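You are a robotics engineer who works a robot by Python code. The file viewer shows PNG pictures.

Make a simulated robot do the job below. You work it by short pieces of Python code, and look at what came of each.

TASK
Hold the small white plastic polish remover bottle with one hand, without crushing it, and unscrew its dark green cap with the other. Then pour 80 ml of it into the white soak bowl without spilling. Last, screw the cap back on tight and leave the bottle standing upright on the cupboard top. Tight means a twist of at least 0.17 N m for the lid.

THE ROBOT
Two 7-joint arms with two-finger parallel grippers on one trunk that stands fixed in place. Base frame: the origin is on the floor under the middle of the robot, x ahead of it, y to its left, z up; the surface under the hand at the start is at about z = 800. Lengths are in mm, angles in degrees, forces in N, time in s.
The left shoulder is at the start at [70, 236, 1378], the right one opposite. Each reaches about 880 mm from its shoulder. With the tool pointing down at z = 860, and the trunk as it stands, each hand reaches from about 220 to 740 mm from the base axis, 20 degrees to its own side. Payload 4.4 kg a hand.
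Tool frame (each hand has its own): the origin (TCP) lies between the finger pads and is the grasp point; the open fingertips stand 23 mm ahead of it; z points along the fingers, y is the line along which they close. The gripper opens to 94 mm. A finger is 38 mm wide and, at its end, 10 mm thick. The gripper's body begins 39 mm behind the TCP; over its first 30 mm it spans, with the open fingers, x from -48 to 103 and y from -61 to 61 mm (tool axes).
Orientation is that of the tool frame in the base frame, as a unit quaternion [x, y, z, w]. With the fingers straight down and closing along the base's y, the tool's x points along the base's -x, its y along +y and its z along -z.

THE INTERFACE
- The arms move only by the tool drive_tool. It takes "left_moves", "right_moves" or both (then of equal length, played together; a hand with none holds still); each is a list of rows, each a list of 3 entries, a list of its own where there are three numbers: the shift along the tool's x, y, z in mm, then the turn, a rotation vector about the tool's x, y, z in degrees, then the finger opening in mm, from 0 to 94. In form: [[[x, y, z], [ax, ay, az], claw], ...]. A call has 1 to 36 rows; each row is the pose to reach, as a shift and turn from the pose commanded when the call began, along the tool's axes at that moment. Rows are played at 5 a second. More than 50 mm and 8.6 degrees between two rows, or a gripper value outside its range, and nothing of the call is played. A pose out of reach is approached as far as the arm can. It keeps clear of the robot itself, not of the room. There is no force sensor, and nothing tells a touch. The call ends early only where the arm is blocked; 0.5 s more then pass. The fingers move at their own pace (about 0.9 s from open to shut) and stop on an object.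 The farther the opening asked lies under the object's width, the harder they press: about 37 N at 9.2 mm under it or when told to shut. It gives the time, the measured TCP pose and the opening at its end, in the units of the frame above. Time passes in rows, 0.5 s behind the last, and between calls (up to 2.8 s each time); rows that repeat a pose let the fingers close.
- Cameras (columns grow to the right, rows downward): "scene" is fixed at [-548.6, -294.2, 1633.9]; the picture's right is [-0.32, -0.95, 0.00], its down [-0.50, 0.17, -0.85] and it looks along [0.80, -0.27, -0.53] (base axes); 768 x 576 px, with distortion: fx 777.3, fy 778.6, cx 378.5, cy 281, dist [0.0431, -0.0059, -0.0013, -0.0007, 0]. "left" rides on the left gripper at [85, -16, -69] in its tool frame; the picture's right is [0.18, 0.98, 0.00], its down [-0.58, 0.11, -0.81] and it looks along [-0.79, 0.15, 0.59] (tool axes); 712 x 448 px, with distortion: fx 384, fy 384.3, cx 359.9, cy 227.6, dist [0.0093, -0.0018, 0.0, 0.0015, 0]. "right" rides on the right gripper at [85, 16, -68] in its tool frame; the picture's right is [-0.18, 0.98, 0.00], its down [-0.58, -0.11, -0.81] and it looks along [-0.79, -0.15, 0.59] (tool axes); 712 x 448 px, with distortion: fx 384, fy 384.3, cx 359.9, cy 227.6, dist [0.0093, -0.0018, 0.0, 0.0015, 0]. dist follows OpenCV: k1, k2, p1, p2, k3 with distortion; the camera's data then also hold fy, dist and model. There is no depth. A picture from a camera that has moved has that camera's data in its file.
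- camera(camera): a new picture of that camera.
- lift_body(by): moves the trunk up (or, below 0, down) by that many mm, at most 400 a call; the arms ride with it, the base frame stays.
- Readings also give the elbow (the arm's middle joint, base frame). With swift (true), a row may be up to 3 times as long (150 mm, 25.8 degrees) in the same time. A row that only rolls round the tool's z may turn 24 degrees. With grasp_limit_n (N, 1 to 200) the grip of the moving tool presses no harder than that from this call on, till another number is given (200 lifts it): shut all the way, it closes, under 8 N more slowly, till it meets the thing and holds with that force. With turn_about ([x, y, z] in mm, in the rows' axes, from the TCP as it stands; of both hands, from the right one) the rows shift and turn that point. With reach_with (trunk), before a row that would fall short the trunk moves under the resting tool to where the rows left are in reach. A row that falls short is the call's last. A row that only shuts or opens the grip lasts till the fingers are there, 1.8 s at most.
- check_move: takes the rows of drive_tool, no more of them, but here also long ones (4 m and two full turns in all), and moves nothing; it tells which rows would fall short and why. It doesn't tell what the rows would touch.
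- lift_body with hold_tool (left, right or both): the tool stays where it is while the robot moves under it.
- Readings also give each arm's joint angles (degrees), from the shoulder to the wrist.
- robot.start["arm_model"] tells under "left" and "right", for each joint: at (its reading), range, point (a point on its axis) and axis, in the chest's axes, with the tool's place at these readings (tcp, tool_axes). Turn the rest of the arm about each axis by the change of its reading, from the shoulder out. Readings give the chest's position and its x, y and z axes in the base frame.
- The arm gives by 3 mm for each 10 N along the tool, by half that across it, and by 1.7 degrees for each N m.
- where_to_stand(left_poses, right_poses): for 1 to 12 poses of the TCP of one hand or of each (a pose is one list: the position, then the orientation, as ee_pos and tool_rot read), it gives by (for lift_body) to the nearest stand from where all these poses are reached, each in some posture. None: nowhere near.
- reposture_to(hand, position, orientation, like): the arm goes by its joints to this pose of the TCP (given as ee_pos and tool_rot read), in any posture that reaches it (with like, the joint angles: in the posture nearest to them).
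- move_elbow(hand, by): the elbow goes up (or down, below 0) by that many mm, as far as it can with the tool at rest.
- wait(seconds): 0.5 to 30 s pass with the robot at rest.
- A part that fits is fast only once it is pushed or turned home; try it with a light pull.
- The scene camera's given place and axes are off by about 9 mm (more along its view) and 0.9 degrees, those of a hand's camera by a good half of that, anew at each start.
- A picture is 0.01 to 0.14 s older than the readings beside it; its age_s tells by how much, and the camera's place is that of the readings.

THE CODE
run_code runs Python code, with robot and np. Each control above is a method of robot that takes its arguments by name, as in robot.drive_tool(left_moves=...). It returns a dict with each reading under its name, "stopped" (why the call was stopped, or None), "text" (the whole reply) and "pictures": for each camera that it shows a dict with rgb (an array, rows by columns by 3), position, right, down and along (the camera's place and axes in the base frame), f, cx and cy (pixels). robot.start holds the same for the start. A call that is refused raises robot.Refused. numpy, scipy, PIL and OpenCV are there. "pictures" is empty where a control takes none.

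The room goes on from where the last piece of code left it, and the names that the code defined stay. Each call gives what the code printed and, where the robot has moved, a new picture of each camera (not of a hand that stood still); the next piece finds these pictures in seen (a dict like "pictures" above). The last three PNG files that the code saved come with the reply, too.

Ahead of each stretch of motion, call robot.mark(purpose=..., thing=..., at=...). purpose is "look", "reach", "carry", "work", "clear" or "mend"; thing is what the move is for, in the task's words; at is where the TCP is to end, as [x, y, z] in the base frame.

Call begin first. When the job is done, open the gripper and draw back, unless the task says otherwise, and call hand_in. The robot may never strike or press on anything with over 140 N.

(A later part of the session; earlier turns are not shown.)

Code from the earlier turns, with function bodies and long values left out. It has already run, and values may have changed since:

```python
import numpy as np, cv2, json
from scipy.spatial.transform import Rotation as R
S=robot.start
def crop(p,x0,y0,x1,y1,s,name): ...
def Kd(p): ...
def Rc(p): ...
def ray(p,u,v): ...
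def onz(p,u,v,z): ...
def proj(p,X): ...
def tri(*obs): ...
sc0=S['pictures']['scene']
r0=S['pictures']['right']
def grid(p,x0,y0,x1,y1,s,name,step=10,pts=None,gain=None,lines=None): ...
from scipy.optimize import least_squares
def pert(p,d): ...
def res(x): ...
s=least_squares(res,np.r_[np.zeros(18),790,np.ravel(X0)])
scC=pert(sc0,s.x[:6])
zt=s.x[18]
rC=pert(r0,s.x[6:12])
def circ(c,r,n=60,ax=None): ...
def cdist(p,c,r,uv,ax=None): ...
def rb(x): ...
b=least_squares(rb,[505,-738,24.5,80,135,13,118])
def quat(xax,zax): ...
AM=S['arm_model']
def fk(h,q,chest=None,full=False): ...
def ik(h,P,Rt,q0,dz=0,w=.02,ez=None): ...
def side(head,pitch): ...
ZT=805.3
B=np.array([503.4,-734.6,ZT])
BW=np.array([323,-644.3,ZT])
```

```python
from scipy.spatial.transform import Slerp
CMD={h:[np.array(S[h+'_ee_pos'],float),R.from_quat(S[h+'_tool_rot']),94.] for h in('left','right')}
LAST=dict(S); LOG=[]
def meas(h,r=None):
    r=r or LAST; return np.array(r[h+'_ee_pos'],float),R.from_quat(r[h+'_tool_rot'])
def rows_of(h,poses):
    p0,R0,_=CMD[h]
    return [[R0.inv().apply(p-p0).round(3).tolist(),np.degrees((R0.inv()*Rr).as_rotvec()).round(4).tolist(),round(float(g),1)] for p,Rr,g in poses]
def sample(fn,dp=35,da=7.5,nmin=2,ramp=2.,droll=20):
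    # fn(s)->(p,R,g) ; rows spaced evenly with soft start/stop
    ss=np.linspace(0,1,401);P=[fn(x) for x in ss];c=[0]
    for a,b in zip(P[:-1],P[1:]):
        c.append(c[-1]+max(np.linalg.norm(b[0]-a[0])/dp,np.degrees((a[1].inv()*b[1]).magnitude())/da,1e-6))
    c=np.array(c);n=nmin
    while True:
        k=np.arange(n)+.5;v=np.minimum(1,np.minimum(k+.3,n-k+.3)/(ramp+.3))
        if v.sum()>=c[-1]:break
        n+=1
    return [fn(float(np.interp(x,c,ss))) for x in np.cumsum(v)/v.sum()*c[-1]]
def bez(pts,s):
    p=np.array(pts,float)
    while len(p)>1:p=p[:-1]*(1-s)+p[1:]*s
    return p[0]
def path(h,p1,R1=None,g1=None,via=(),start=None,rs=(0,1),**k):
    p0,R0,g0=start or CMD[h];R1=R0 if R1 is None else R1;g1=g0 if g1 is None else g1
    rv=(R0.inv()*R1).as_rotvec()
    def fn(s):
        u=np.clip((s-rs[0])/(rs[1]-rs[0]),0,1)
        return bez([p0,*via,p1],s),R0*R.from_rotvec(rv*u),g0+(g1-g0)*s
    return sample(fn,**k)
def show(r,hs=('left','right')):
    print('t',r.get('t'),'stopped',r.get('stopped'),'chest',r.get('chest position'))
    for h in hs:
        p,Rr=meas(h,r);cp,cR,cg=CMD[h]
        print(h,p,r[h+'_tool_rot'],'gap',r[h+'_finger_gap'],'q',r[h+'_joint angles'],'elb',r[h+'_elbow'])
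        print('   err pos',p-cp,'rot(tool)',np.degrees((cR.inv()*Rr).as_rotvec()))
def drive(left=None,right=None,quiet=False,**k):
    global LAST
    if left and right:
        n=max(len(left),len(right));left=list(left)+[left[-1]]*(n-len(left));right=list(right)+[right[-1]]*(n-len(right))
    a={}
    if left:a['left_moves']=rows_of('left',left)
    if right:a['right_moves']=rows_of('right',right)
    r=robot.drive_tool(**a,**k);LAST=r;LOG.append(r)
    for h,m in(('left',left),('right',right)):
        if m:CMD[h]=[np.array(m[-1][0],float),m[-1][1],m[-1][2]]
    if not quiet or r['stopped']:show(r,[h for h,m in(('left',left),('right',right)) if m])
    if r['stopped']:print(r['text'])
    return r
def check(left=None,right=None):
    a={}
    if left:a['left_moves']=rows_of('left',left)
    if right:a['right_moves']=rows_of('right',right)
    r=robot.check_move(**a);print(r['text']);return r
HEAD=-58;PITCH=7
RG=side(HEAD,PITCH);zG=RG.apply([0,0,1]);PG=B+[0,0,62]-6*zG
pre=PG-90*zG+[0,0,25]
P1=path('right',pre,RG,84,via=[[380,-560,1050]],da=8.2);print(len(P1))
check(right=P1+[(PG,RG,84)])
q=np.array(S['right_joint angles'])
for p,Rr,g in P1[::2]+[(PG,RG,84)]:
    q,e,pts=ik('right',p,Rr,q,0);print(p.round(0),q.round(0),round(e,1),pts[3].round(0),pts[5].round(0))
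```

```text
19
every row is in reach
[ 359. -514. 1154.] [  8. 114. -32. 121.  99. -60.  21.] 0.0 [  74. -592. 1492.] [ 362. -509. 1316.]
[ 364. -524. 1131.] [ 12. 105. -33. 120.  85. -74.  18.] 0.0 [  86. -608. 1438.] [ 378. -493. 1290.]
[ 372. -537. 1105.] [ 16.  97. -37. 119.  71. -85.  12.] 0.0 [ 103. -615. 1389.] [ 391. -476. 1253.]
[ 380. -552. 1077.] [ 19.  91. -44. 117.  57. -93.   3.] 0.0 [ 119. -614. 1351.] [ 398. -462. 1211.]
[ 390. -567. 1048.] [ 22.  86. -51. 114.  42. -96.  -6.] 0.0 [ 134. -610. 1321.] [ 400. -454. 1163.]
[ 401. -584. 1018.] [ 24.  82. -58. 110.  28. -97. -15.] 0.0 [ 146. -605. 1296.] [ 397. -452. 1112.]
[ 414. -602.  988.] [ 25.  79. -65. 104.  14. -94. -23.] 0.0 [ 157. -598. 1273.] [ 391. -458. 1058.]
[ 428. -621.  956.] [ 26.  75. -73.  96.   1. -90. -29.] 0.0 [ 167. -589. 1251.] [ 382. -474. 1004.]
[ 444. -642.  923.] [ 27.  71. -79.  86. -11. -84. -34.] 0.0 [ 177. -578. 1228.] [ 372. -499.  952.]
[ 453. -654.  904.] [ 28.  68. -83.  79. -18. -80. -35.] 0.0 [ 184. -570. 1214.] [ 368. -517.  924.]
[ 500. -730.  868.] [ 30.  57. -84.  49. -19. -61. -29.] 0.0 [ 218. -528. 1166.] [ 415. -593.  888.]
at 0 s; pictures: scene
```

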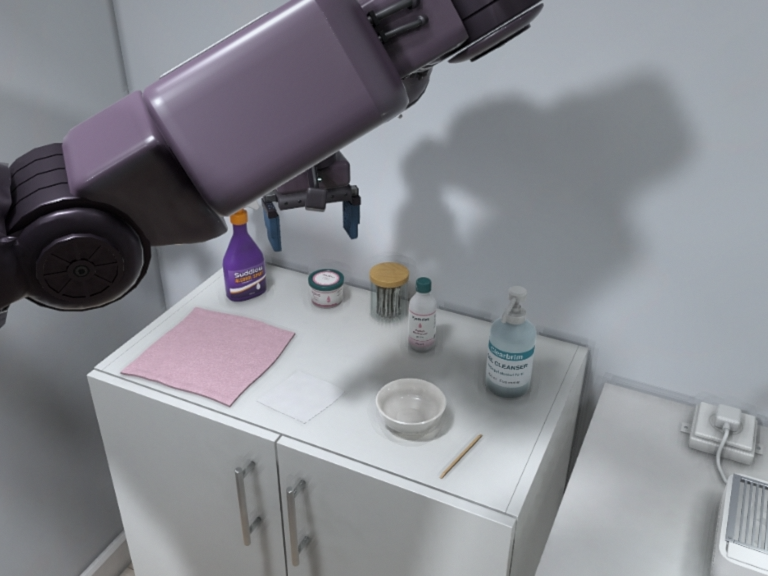

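```python
def down(yaw): return quat([np.cos(np.radians(yaw)),np.sin(np.radians(yaw)),0],[0,0,-1])
U=np.array([450,-300,890.])
qg=np.array([30,57,-84,49,-19,-61,-29.])
for hd in(-20,0,20):
    q,e,pts=ik('right',U+[0,0,62],side(hd,PITCH),qg);print(hd,q.round(0),round(e,1),pts[3].round(0),pts[5].round(0))
ql=np.array(S['left_joint angles'])
for yw in(180,150,120,100):
    q,e,pts=ik('left',U+[0,0,142],down(yw),ql);print(yw,q.round(0),round(e,1),pts[3].round(0),pts[5].round(0))
RU=side(-5,PITCH);PU=U+[0,0,62]-6*RU.apply([0,0,1])
rr=[(pre,RG,84),(PG,RG,84),(PG+[0,0,60],RG,49),(PU,RU,49)]
l0p=tuple(CMD['left'])
ll=[l0p]*4+[(U+[0,0,190],down(140),50),(U+[0,0,142],down(140),50)]+[(U+[0,0,142],down(y),26) for y in range(170,480,30)]
rr+= [rr[-1]]*(len(ll)-len(rr))
r=check(left=ll,right=rr)
# pour poses
def pourpose(th,lip,head,phi,pitch=PITCH,dz_=6,hm=70,rl=10):
    R0=side(head,pitch);a=np.radians(head-phi);ax=np.array([np.cos(a),np.sin(a),0]);d=np.array([-ax[1],ax[0],0])
    Q=R.from_rotvec(-ax*np.radians(th));off=dz_*R0.apply([0,0,1])+[0,0,hm]+rl*d
    return lip-Q.apply(off),Q*R0
for head,phi in((-60,0),(-60,20),(-45,20),(-75,20)):
  q=qg.copy();print(head,phi)
  for th in(0,30,60,75,90,100):
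    p,Rr=pourpose(th,BW+[0,0,75+max(0,90-th)*.9],head,phi)
    q,e,pts=ik('right',p,Rr,q);print('  ',th,p.round(0),q.round(0),round(e,1),pts[3].round(0),pts[5].round(0))
```

```text
-20 [ 33.  56. -90. 113. -42. -95. -58.] 0.0 [ 231. -523. 1169.] [ 299. -245.  972.]
0 [ 33.  63. -92. 113. -55. -75. -54.] 0.0 [ 212. -551. 1199.] [ 289. -300.  972.]
20 [ 35.  69. -95. 110. -72. -58. -41.] 0.0 [ 207. -567. 1231.] [ 299. -355.  972.]
180 [  98.  -17. -104.   49.  -69.   64. -101.] 0.0 [ 362.    4. 1338.] [ 450. -300. 1194.]
150 [  97.  -17. -103.   49.  -71.   65. -130.] 0.0 [ 363.    6. 1333.] [ 450. -300. 1194.]
120 [  96.  -16. -102.   49.  -73.   65. -160.] 0.0 [ 364.    8. 1330.] [ 450. -300. 1194.]
100 [  90.  -13.  -92.   55.  -90.   70. -171.] 16.3 [ 377.   31. 1306.] [ 436. -292. 1195.]
left hand would fall short: row 5, 6, 7, 8, 9, 10, 11, 12, 13, 14, 15, 16, 17 (row 5: the arm would meet the robot's body; short by 11.0 mm and 2.0 degrees; the last pose is in reach with the trunk moved by -100.0 mm; with reach_with the robot looks for a place from which the rows are in reach)
-60 0
   0 [ 311. -644.  892.] [ 17.  74. -87.  93. -21. -92. -25.] 0.0 [ 124. -593. 1230.] [ 231. -505.  912.]
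   30 [ 283. -661.  879.] [ 19.  73. -93.  90. -17. -94. -49.] 0.0 [ 131. -590. 1226.] [ 211. -517.  896.]
   60 [ 264. -672.  881.] [  22.   73. -100.   89.  -13.  -98.  -74.] 0.0 [ 141. -588. 1228.] [ 198. -524.  891.]
   75 [ 260. -674.  886.] [  24.   73. -104.   89.  -12. -100.  -87.] 0.0 [ 149. -587. 1229.] [ 196. -525.  891.]
   90 [ 260. -674.  890.] [  27.   72. -107.   89.  -10. -102. -101.] 0.0 [ 158. -585. 1230.] [ 197. -525.  890.]
   100 [ 262. -672.  902.] [  29.   73. -110.   91.   -9. -104. -110.] 0.0 [ 164. -586. 1238.] [ 199. -523.  899.]
-60 20
   0 [ 310. -641.  892.] [ 17.  74. -87.  94. -22. -93. -25.] 0.0 [ 124. -593. 1230.] [ 230. -502.  912.]
   30 [ 278. -647.  880.] [ 20.  77. -92.  97. -11. -88. -50.] 0.0 [ 128. -598. 1248.] [ 214. -504.  925.]
   60 [ 257. -650.  883.] [ 25.  79. -97. 100.   1. -88. -78.] 0.0 [ 140. -600. 1264.] [ 221. -503.  941.]
   75 [ 253. -651.  887.] [ 27.  79. -99. 100.   8. -89. -92.] 0.0 [ 149. -598. 1269.] [ 232. -501.  946.]
   90 [ 254. -651.  892.] [  30.   78. -101.   99.   14.  -91. -106.] 0.0 [ 161. -595. 1269.] [ 247. -499.  947.]
   100 [ 257. -650.  904.] [  33.   78. -103.  100.   18.  -94. -116.] 0.0 [ 169. -595. 1275.] [ 259. -496.  955.]
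-45 20
   0 [ 310. -644.  892.] [ 16.  77. -90.  93. -36. -86. -21.] 0.0 [ 114. -599. 1242.] [ 196. -531.  912.]
   30 [ 280. -658.  880.] [ 19.  79. -96.  95. -27. -81. -47.] 0.0 [ 119. -603. 1260.] [ 182. -537.  925.]
   60 [ 261. -667.  883.] [  24.   81. -102.   98.  -14.  -80.  -76.] 0.0 [ 130. -604. 1276.] [ 188. -535.  941.]
   75 [ 257. -669.  887.] [  27.   81. -104.   99.   -8.  -82.  -91.] 0.0 [ 139. -603. 1280.] [ 198. -530.  946.]
   90 [ 258. -669.  892.] [  30.   80. -106.   99.   -1.  -85. -106.] 0.0 [ 151. -601. 1280.] [ 212. -523.  947.]
   100 [ 261. -667.  904.] [  33.   80. -107.  100.    3.  -88. -117.] 0.0 [ 158. -600. 1286.] [ 223. -518.  955.]
-75 20
   0 [ 311. -638.  892.] [  18.   71.  -83.   93.   -8. -100.  -27.] 0.0 [ 136. -585. 1215.] [ 270. -482.  912.]
   30 [ 279. -635.  880.] [ 21.  74. -87.  97.   3. -96. -51.] 0.0 [ 139. -591. 1233.] [ 254. -481.  925.]
   60 [ 258. -633.  883.] [ 25.  76. -91.  99.  16. -95. -77.] 0.0 [ 149. -594. 1250.] [ 261. -482.  941.]
   75 [ 254. -633.  887.] [ 27.  76. -93.  99.  22. -95. -91.] 0.0 [ 158. -593. 1255.] [ 272. -483.  946.]
   90 [ 254. -633.  892.] [  30.   76.  -95.   97.   29.  -97. -106.] 0.0 [ 169. -590. 1256.] [ 287. -484.  947.]
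   100 [ 258. -633.  904.] [  32.   76.  -96.   97.   33. -100. -115.] 0.0 [ 176. -589. 1262.] [ 300. -485.  955.]
at 0 s; pictures: scene
```

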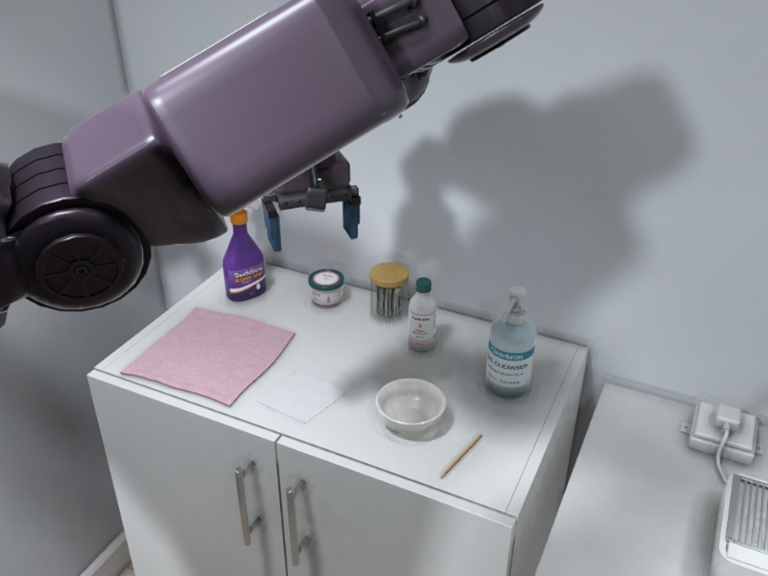

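```python
for U in([480,-200,890.],[480,-240,920.],[520,-220,920.],[450,-150,890.]):
    U=np.array(U);print(U)
    RU=side(10,PITCH);PU=U+[0,0,62]-6*RU.apply([0,0,1])
    rr=[(pre,RG,84),(PG,RG,84),(PG+[0,0,60],RG,49),(PU,RU,49)]
    ll=[l0p]*4+[(U+[0,0,190],down(140),50),(U+[0,0,142],down(140),50)]+[(U+[0,0,142],down(y),26) for y in range(170,450,30)]
    rr+= [rr[-1]]*(len(ll)-len(rr))
    r=check(left=ll,right=rr)
    q,e,pts=ik('left',U+[0,0,142],down(140),ql);print(q.round(0),round(e,1),pts[3].round(0))
    q,e,pts=ik('right',PU,RU,qg);print(q.round(0),round(e,1),pts[3].round(0))
```

```text
[ 480. -200.  890.]
left hand would fall short: row 14, 15, 16 (row 14: joint 7 at its end (1 is at the shoulder); short by 0.0 mm and 82.0 degrees; another posture of the arm reaches the last pose; with reach_with the robot looks for a place from which the rows are in reach)
[  97.    0. -105.   70.  -76.   59. -136.] 0.0 [ 418.   96. 1364.]
[ 38.  54. -94. 111. -54. -71. -59.] 0.0 [ 259. -507. 1173.]
[ 480. -240.  920.]
left hand would fall short: row 14, 15, 16 (row 14: joint 7 at its end (1 is at the shoulder); short by 0.0 mm and 84.0 degrees; another posture of the arm reaches the last pose; with reach_with the robot looks for a place from which the rows are in reach)
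[  99.   -4. -102.   63.  -73.   63. -138.] 0.0 [ 404.   65. 1370.]
[ 38.  62. -92. 116. -54. -68. -58.] 0.0 [ 239. -539. 1206.]
[ 520. -220.  920.]
left hand would fall short: row 14, 15, 16 (row 14: joint 7 at its end (1 is at the shoulder); short by 0.0 mm and 91.0 degrees; another posture of the arm reaches the last pose; with reach_with the robot looks for a place from which the rows are in reach)
[  97.   -3. -102.   59.  -72.   65. -145.] 0.0 [ 411.   79. 1363.]
[ 42.  58. -92. 111. -50. -66. -58.] 0.0 [ 267. -519. 1202.]
[ 450. -150.  890.]
left hand would fall short: row 14, 15, 16 (row 14: joint 7 at its end (1 is at the shoulder); short by 1.0 mm and 74.0 degrees; another posture of the arm reaches the last pose; with reach_with the robot looks for a place from which the rows are in reach)
[  98.    8. -108.   86.  -81.   55. -127.] 0.0 [ 432.  136. 1389.]
[ 38.  48. -95. 114. -53. -78. -65.] 0.0 [ 266. -479. 1145.]
at 0 s; pictures: scene
```

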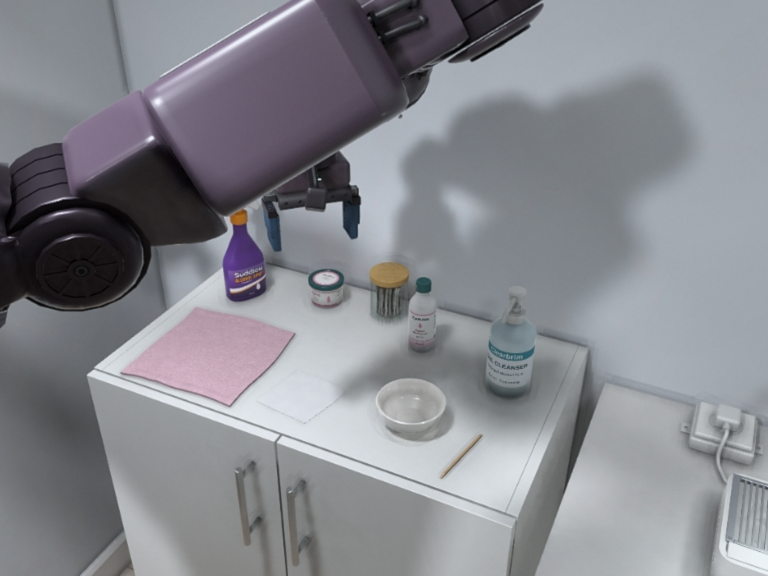

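```python
U=np.array([480,-200,900.])
RU=side(10,PITCH);PU=U+[0,0,62]-6*RU.apply([0,0,1])
for ys in (range(130,-30,-10),range(170,470,15)):
    rr=[(pre,RG,84),(PG,RG,84),(PG+[0,0,60],RG,49),(PU,RU,49)]
    ll=[l0p]*4+[(U+[0,0,190],down(140),50),(U+[0,0,142],down(140),50)]+[(U+[0,0,142],down(y),26) for y in ys]
    rr+= [rr[-1]]*(len(ll)-len(rr))
    print(list(enumerate(ys,7)));r=check(left=ll,right=rr)
    print({k:v for k,v in r.items() if k not in('text','pictures')})
    check(left=ll)
```

```text
[(7, 130), (8, 120), (9, 110), (10, 100), (11, 90), (12, 80), (13, 70), (14, 60), (15, 50), (16, 40), (17, 30), (18, 20), (19, 10), (20, 0), (21, -10), (22, -20)]
left hand would fall short: row 11, 12, 13, 14, 15, 16, 17, 18, 19, 20 (row 11: joint 7 at its end (1 is at the shoulder); short by 0.0 mm and 12.0 degrees; another posture of the arm reaches the last pose; with reach_with the robot looks for a place from which the rows are in reach)
{'stopped': None, 'left hand would fall short': 'row 11, 12, 13, 14, 15, 16, 17, 18, 19, 20 (row 11: joint 7 at its end (1 is at the shoulder); short by 0.0 mm and 12.0 degrees; another posture of the arm reaches the last pose; with reach_with the robot looks for a place from which the rows are in reach)'}
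left hand would fall short: row 11, 12, 13, 14, 15, 16, 17, 18, 19, 20 (row 11: joint 7 at its end (1 is at the shoulder); short by 0.0 mm and 12.0 degrees; another posture of the arm reaches the last pose; with reach_with the robot looks for a place from which the rows are in reach)
[(7, 170), (8, 185), (9, 200), (10, 215), (11, 230), (12, 245), (13, 260), (14, 275), (15, 290), (16, 305), (17, 320), (18, 335), (19, 350), (20, 365), (21, 380), (22, 395), (23, 410), (24, 425), (25, 440), (26, 455)]
left hand would fall short: row 20, 21, 22, 23, 24, 25, 26 (row 20: joint 7 at its end (1 is at the shoulder); short by 1.0 mm and 97.0 degrees; another posture of the arm reaches the last pose; with reach_with the robot looks for a place from which the rows are in reach)
{'stopped': None, 'left hand would fall short': 'row 20, 21, 22, 23, 24, 25, 26 (row 20: joint 7 at its end (1 is at the shoulder); short by 1.0 mm and 97.0 degrees; another posture of the arm reaches the last pose; with reach_with the robot looks for a place from which the rows are in reach)'}
left hand would fall short: row 20, 21, 22, 23, 24, 25, 26 (row 20: joint 7 at its end (1 is at the shoulder); short by 1.0 mm and 97.0 degrees; another posture of the arm reaches the last pose; with reach_with the robot looks for a place from which the rows are in reach)
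at 0 s; pictures: scene
```

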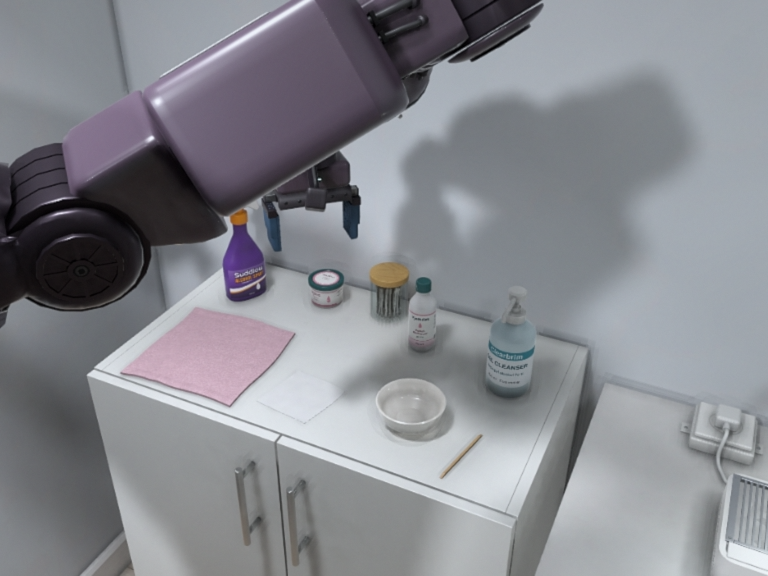

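```python
HEAD=-67;PITCH=7
RG=side(HEAD,PITCH);zG=RG.apply([0,0,1]);PG=B+[0,0,62]-6*zG
pre=PG-85*zG+[0,0,22]
P1=path('right',pre,RG,84,via=[[410,-560,1020]],da=8.2);print(len(P1),pre)
check(right=P1+[(PG,RG,84)])
robot.mark(purpose='reach',thing='polish remover bottle',at=PG.round(0).tolist())
k=11
r=drive(right=P1[:k])
OBS_R=[r0]
def snap(c):
    return robot.camera(camera=c)['pictures'][c]
print(r['pictures'].keys())
```

```text
18 [ 468.11 -651.46  900.39]
every row is in reach
t 2.9 stopped None chest [29.0, 0.6, 1350.3]
right [ 425.1 -589.2  993.3] [-0.449, 0.756, -0.397, -0.263] gap 88.0 q [26.2, 75.8, -59.3, 101.2, 26.9, -99.2, -19.3] elb [171.0, -590.4, 1263.9]
   err pos [-0.1  -0.58 -0.  ] rot(tool) [ 0.04 -0.02 -0.03]
dict_keys([])
at 3 s; pictures: scene, right
```

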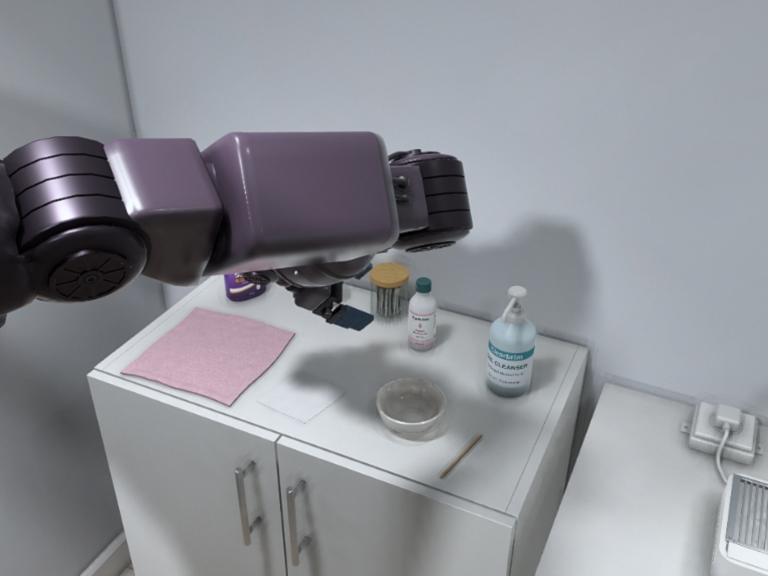

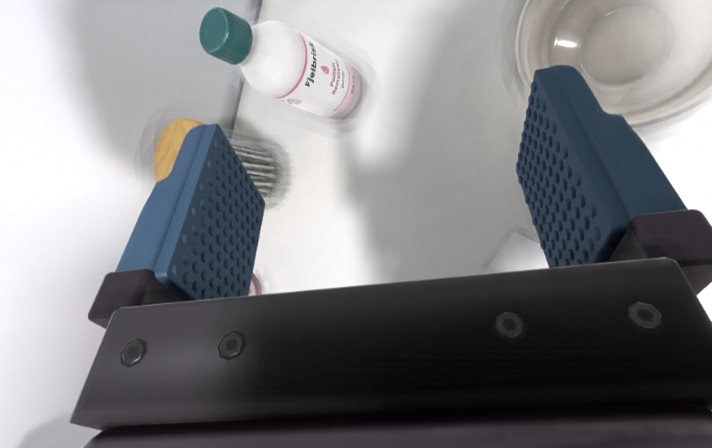

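```python
r1=seen['right'];sc1=seen['scene'];M1=meas('right')
print({a:b for a,b in r1.items() if a!='rgb'})
pts=np.vstack([proj(r1,circ(B+[0,0,h],rr_)) for h,rr_ in((0,24.5),(81,24.5),(118,12.8),(135,12.8))])
grid(r1,190,0,390,130,6,'a.png',10,pts=pts)
pts=proj(r1,circ(BW+[0,0,40],55))
grid(r1,490,0,712,140,5.4,'b.png',10,pts=pts)
grid(sc1,220,240,440,360,5.4,'c.png',10)
```

```text
{'position': array([ 374. , -569. , 1088.6]), 'right': array([-0.79,  0.36, -0.5 ]), 'down': array([0.4 , 0.92, 0.04]), 'along': array([ 0.47, -0.17, -0.87]), 'f': 384.0, 'cx': 359.9, 'cy': 227.6, 'fy': 384.3, 'dist': array([ 0.01, -0.  ,  0.  ,  0.  ,  0.  ]), 'model': 'radial', 'age_s': 0.138}
at 3 s; pictures: a.png, b.png, c.png
```

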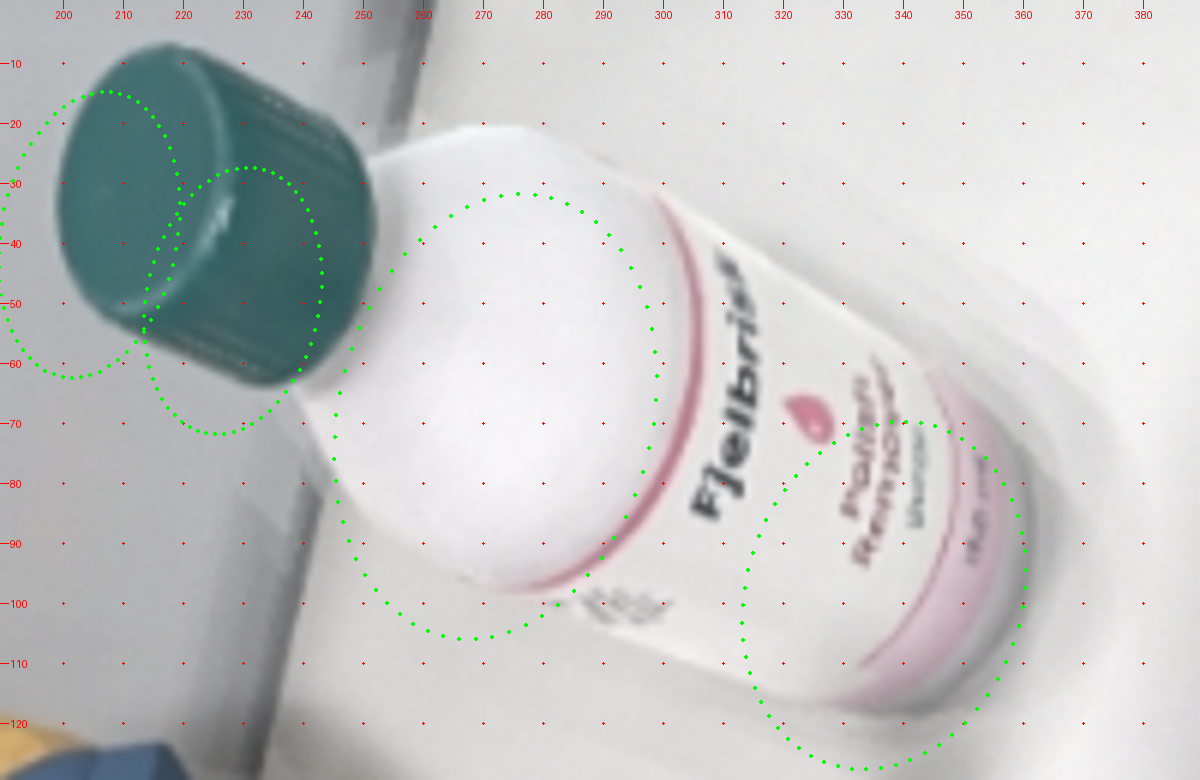

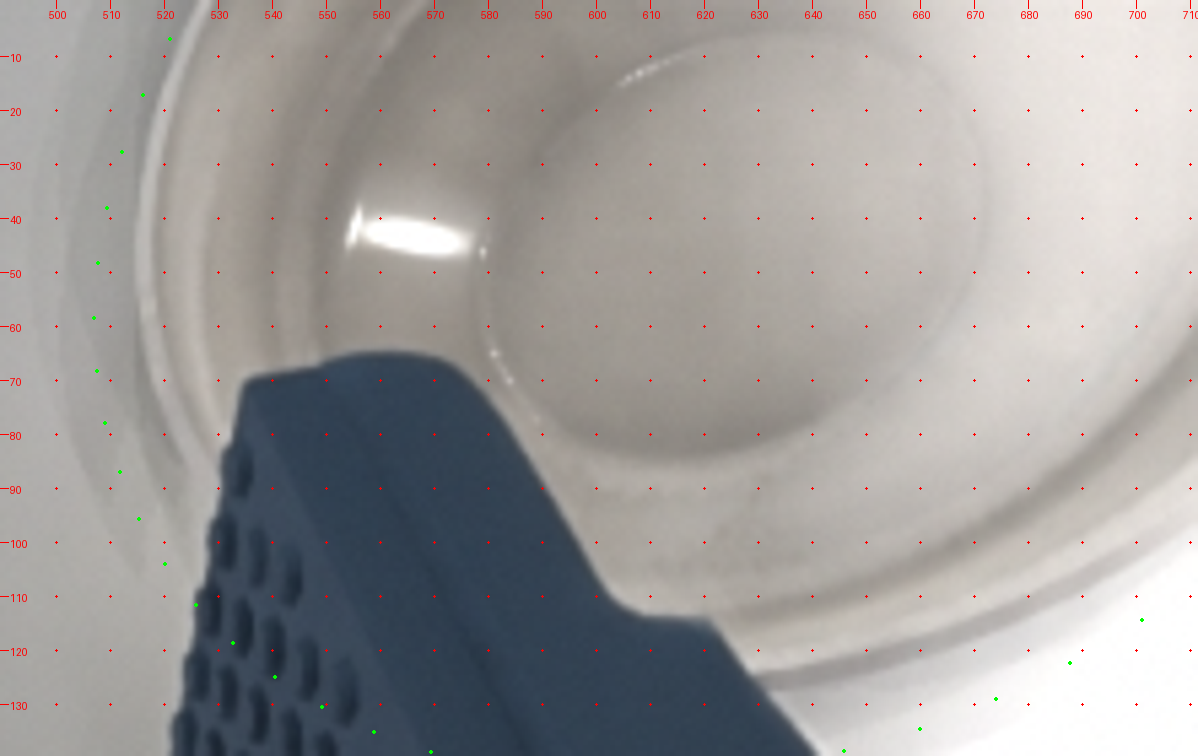

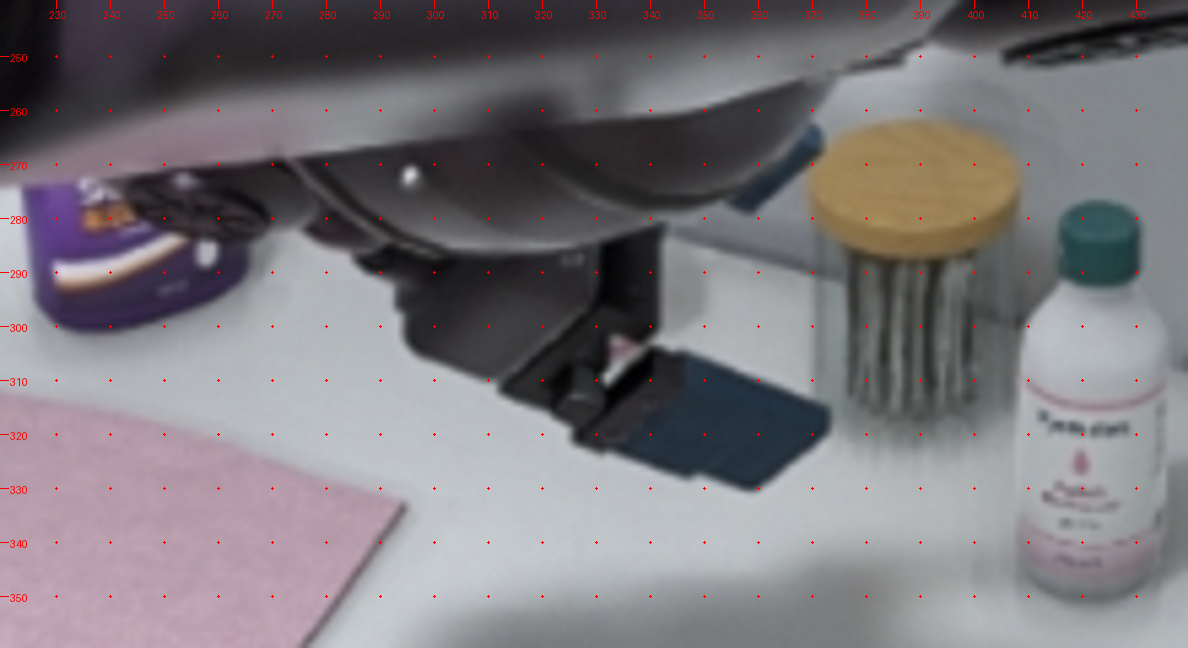

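```python
r=drive(right=P1[k:]);M2=meas('right')
```

```text
t 4.7 stopped None chest [29.0, 0.4, 1350.3]
right [ 468.7 -651.1  898.7] [0.625, -0.411, 0.554, 0.365] gap 85.0 q [30.1, 63.8, -81.8, 74.3, -9.9, -84.2, -37.7] elb [203.8, -553.8, 1197.7]
   err pos [ 0.59  0.36 -1.69] rot(tool) [ 0.29  0.14 -0.09]
at 5 s; pictures: scene, right
```

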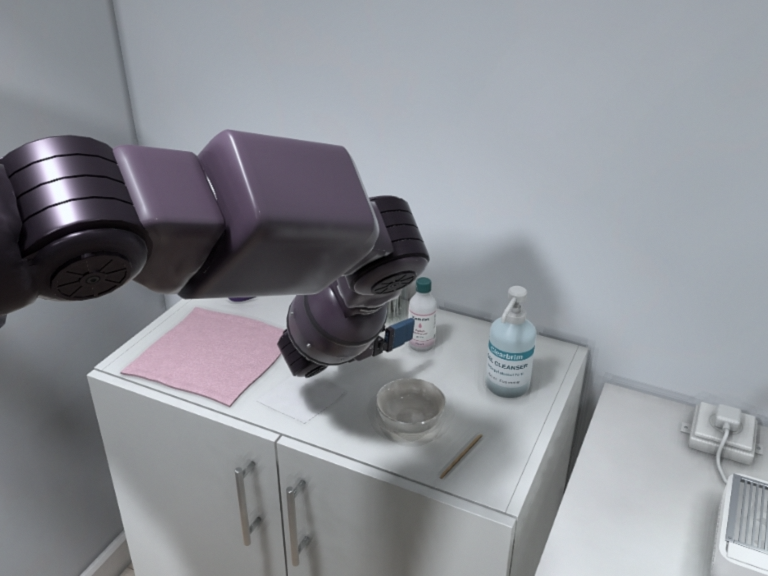

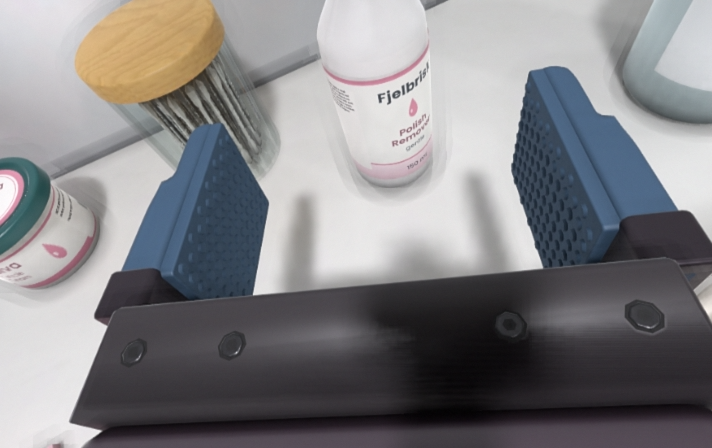

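```python
r2=seen['right'];sc2=seen['scene']
grid(r2,300,0,460,200,5.5,'a.png',10)
grid(sc2,260,260,450,400,6,'b.png',10,gain=(0,170))
grid(r2,0,0,300,310,3.6,'c.png',20)
```

```text
at 5 s; pictures: a.png, b.png, c.png
```

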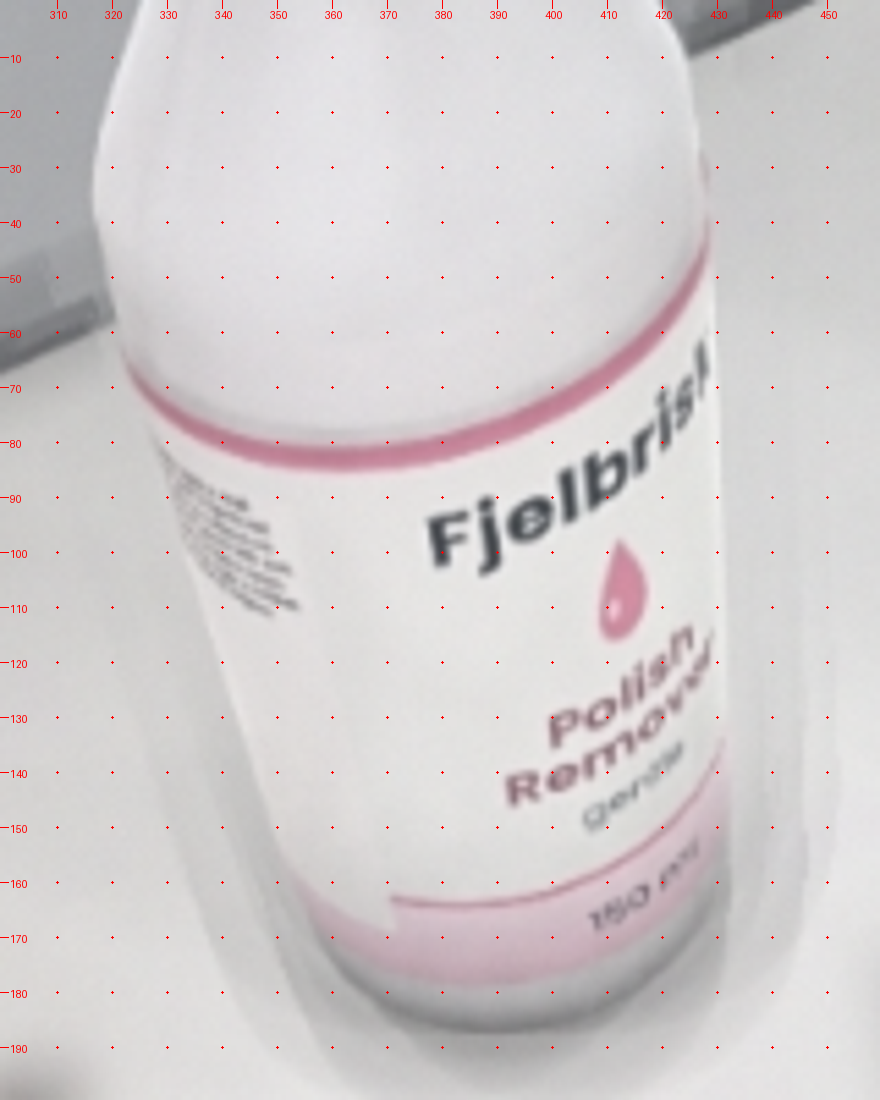

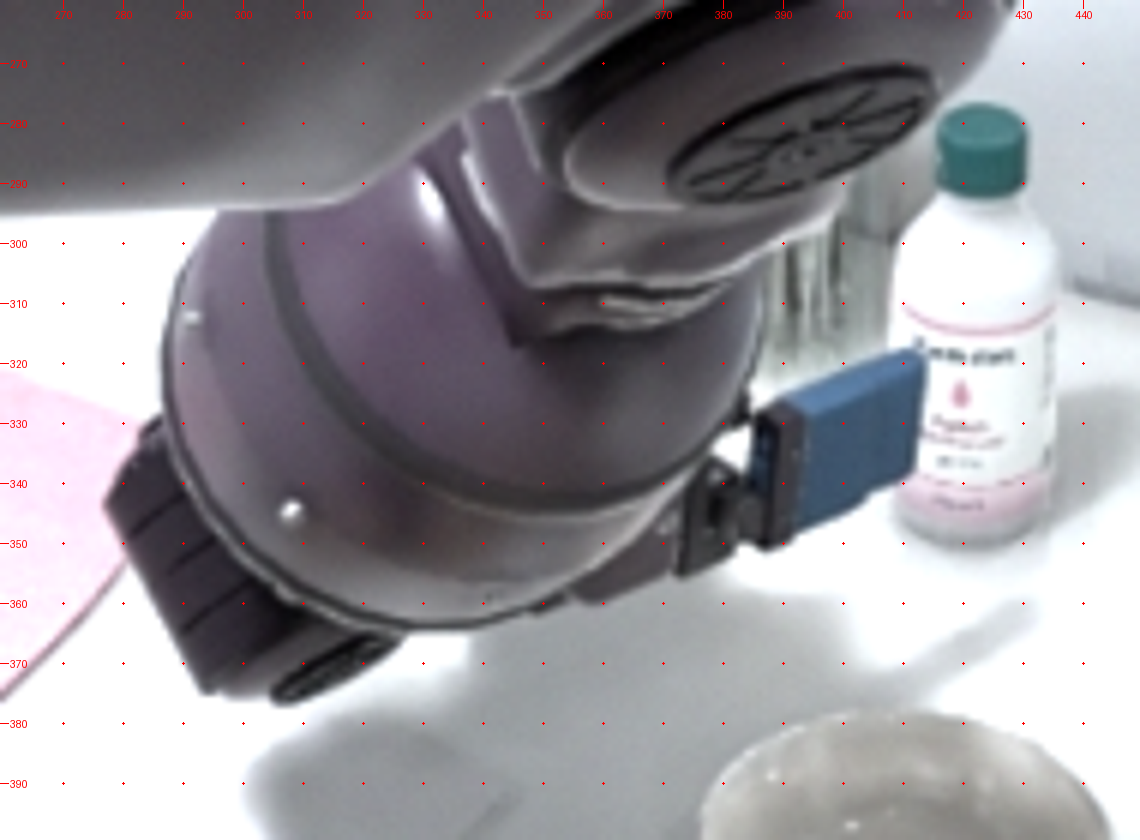

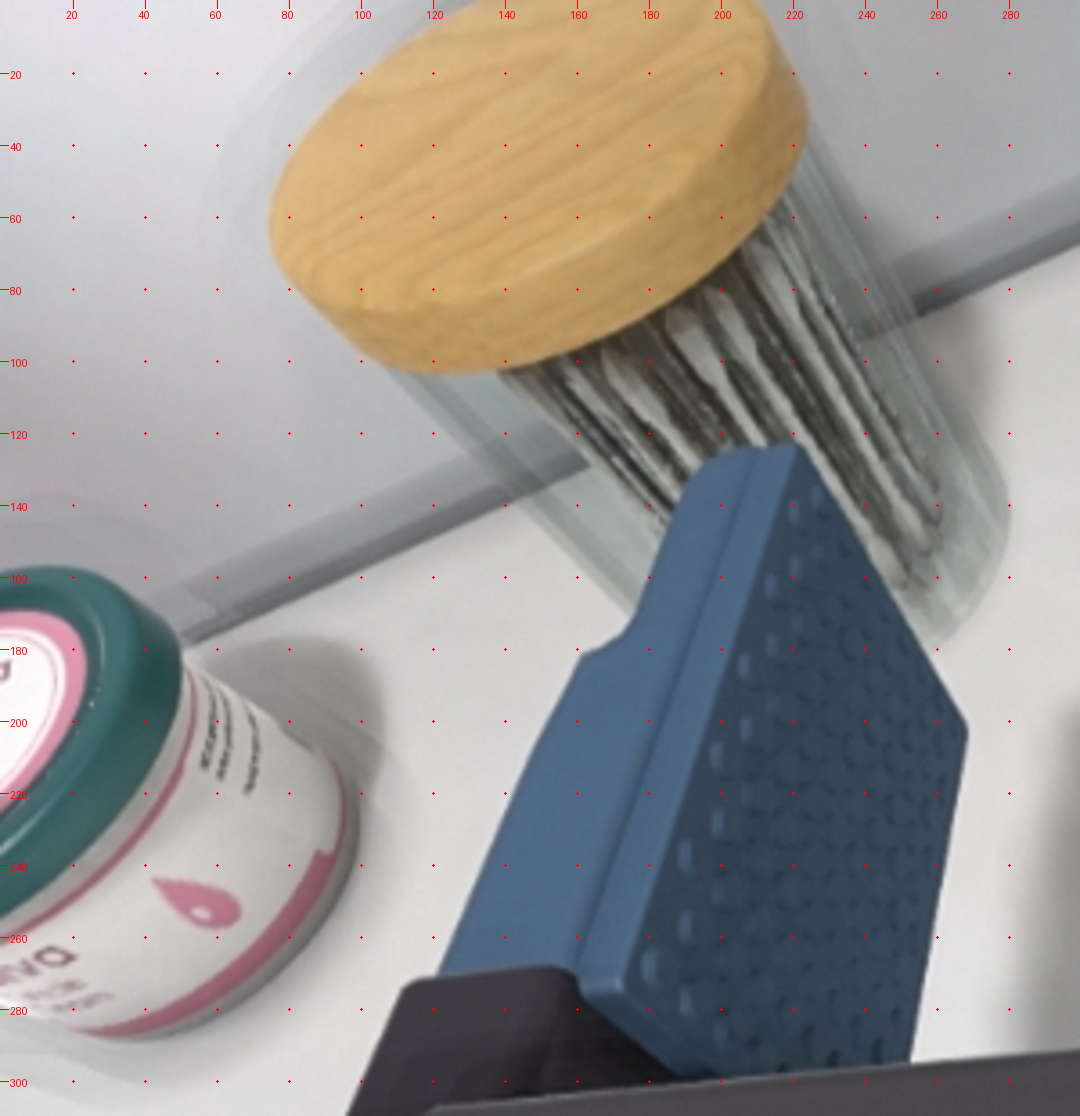

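```python
def toolcam(p,M):
    P,Rr=M;q=dict(p);q['position']=Rr.inv().apply(np.array(p['position'])-P)
    for k_ in('right','down','along'):q[k_]=Rr.inv().apply(np.array(p[k_]))
    return q
tc2=toolcam(r2,M2);tc1=toolcam(r1,M1);tc0=toolcam(r0,meas('right',S))
np.set_printoptions(precision=4)
for t in(tc0,tc1,tc2):print(t['position'],t['right'],t['along'])
np.set_printoptions(precision=2)
cor=[[sx*19,sy*42.5,z] for sx in(1,-1) for sy in(1,-1) for z in(23,-23)]
grid(r2,490,50,712,290,5,'a.png',10,pts=proj(tc2,cor),gain=(0,200))
grid(r2,90,110,300,330,5,'b.png',10,pts=proj(tc2,cor),gain=(0,200))
q2=LAST['right_joint angles'];P,M,pts=fk('right',q2,None,True);print(P,pts[5]);ax=np.cross(pts[5]-pts[3],P-pts[5]);ax/=np.linalg.norm(ax)
grid(sc2,260,260,450,400,6,'c.png',10,gain=(0,170),pts=np.vstack([proj(scC,circ(pts[5]+ax*d,35,40,ax)) for d in(-25,25)]+[proj(scC,pts[5])]))
```

```text
[ 86.2342  13.3    -67.0277] [-0.1833  0.9831 -0.001 ] [-0.7929 -0.1472  0.5914]
[ 85.8066  16.3518 -66.867 ] [-0.1848  0.9827  0.0015] [-0.7909 -0.1496  0.5934]
[ 86.4204  16.4492 -66.8447] [-0.1835  0.983  -0.0003] [-0.7929 -0.1479  0.5912]
[ 467.1  -651.7   898.86] [ 403.78 -503.86  918.29]
at 5 s; pictures: a.png, b.png, c.png
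```

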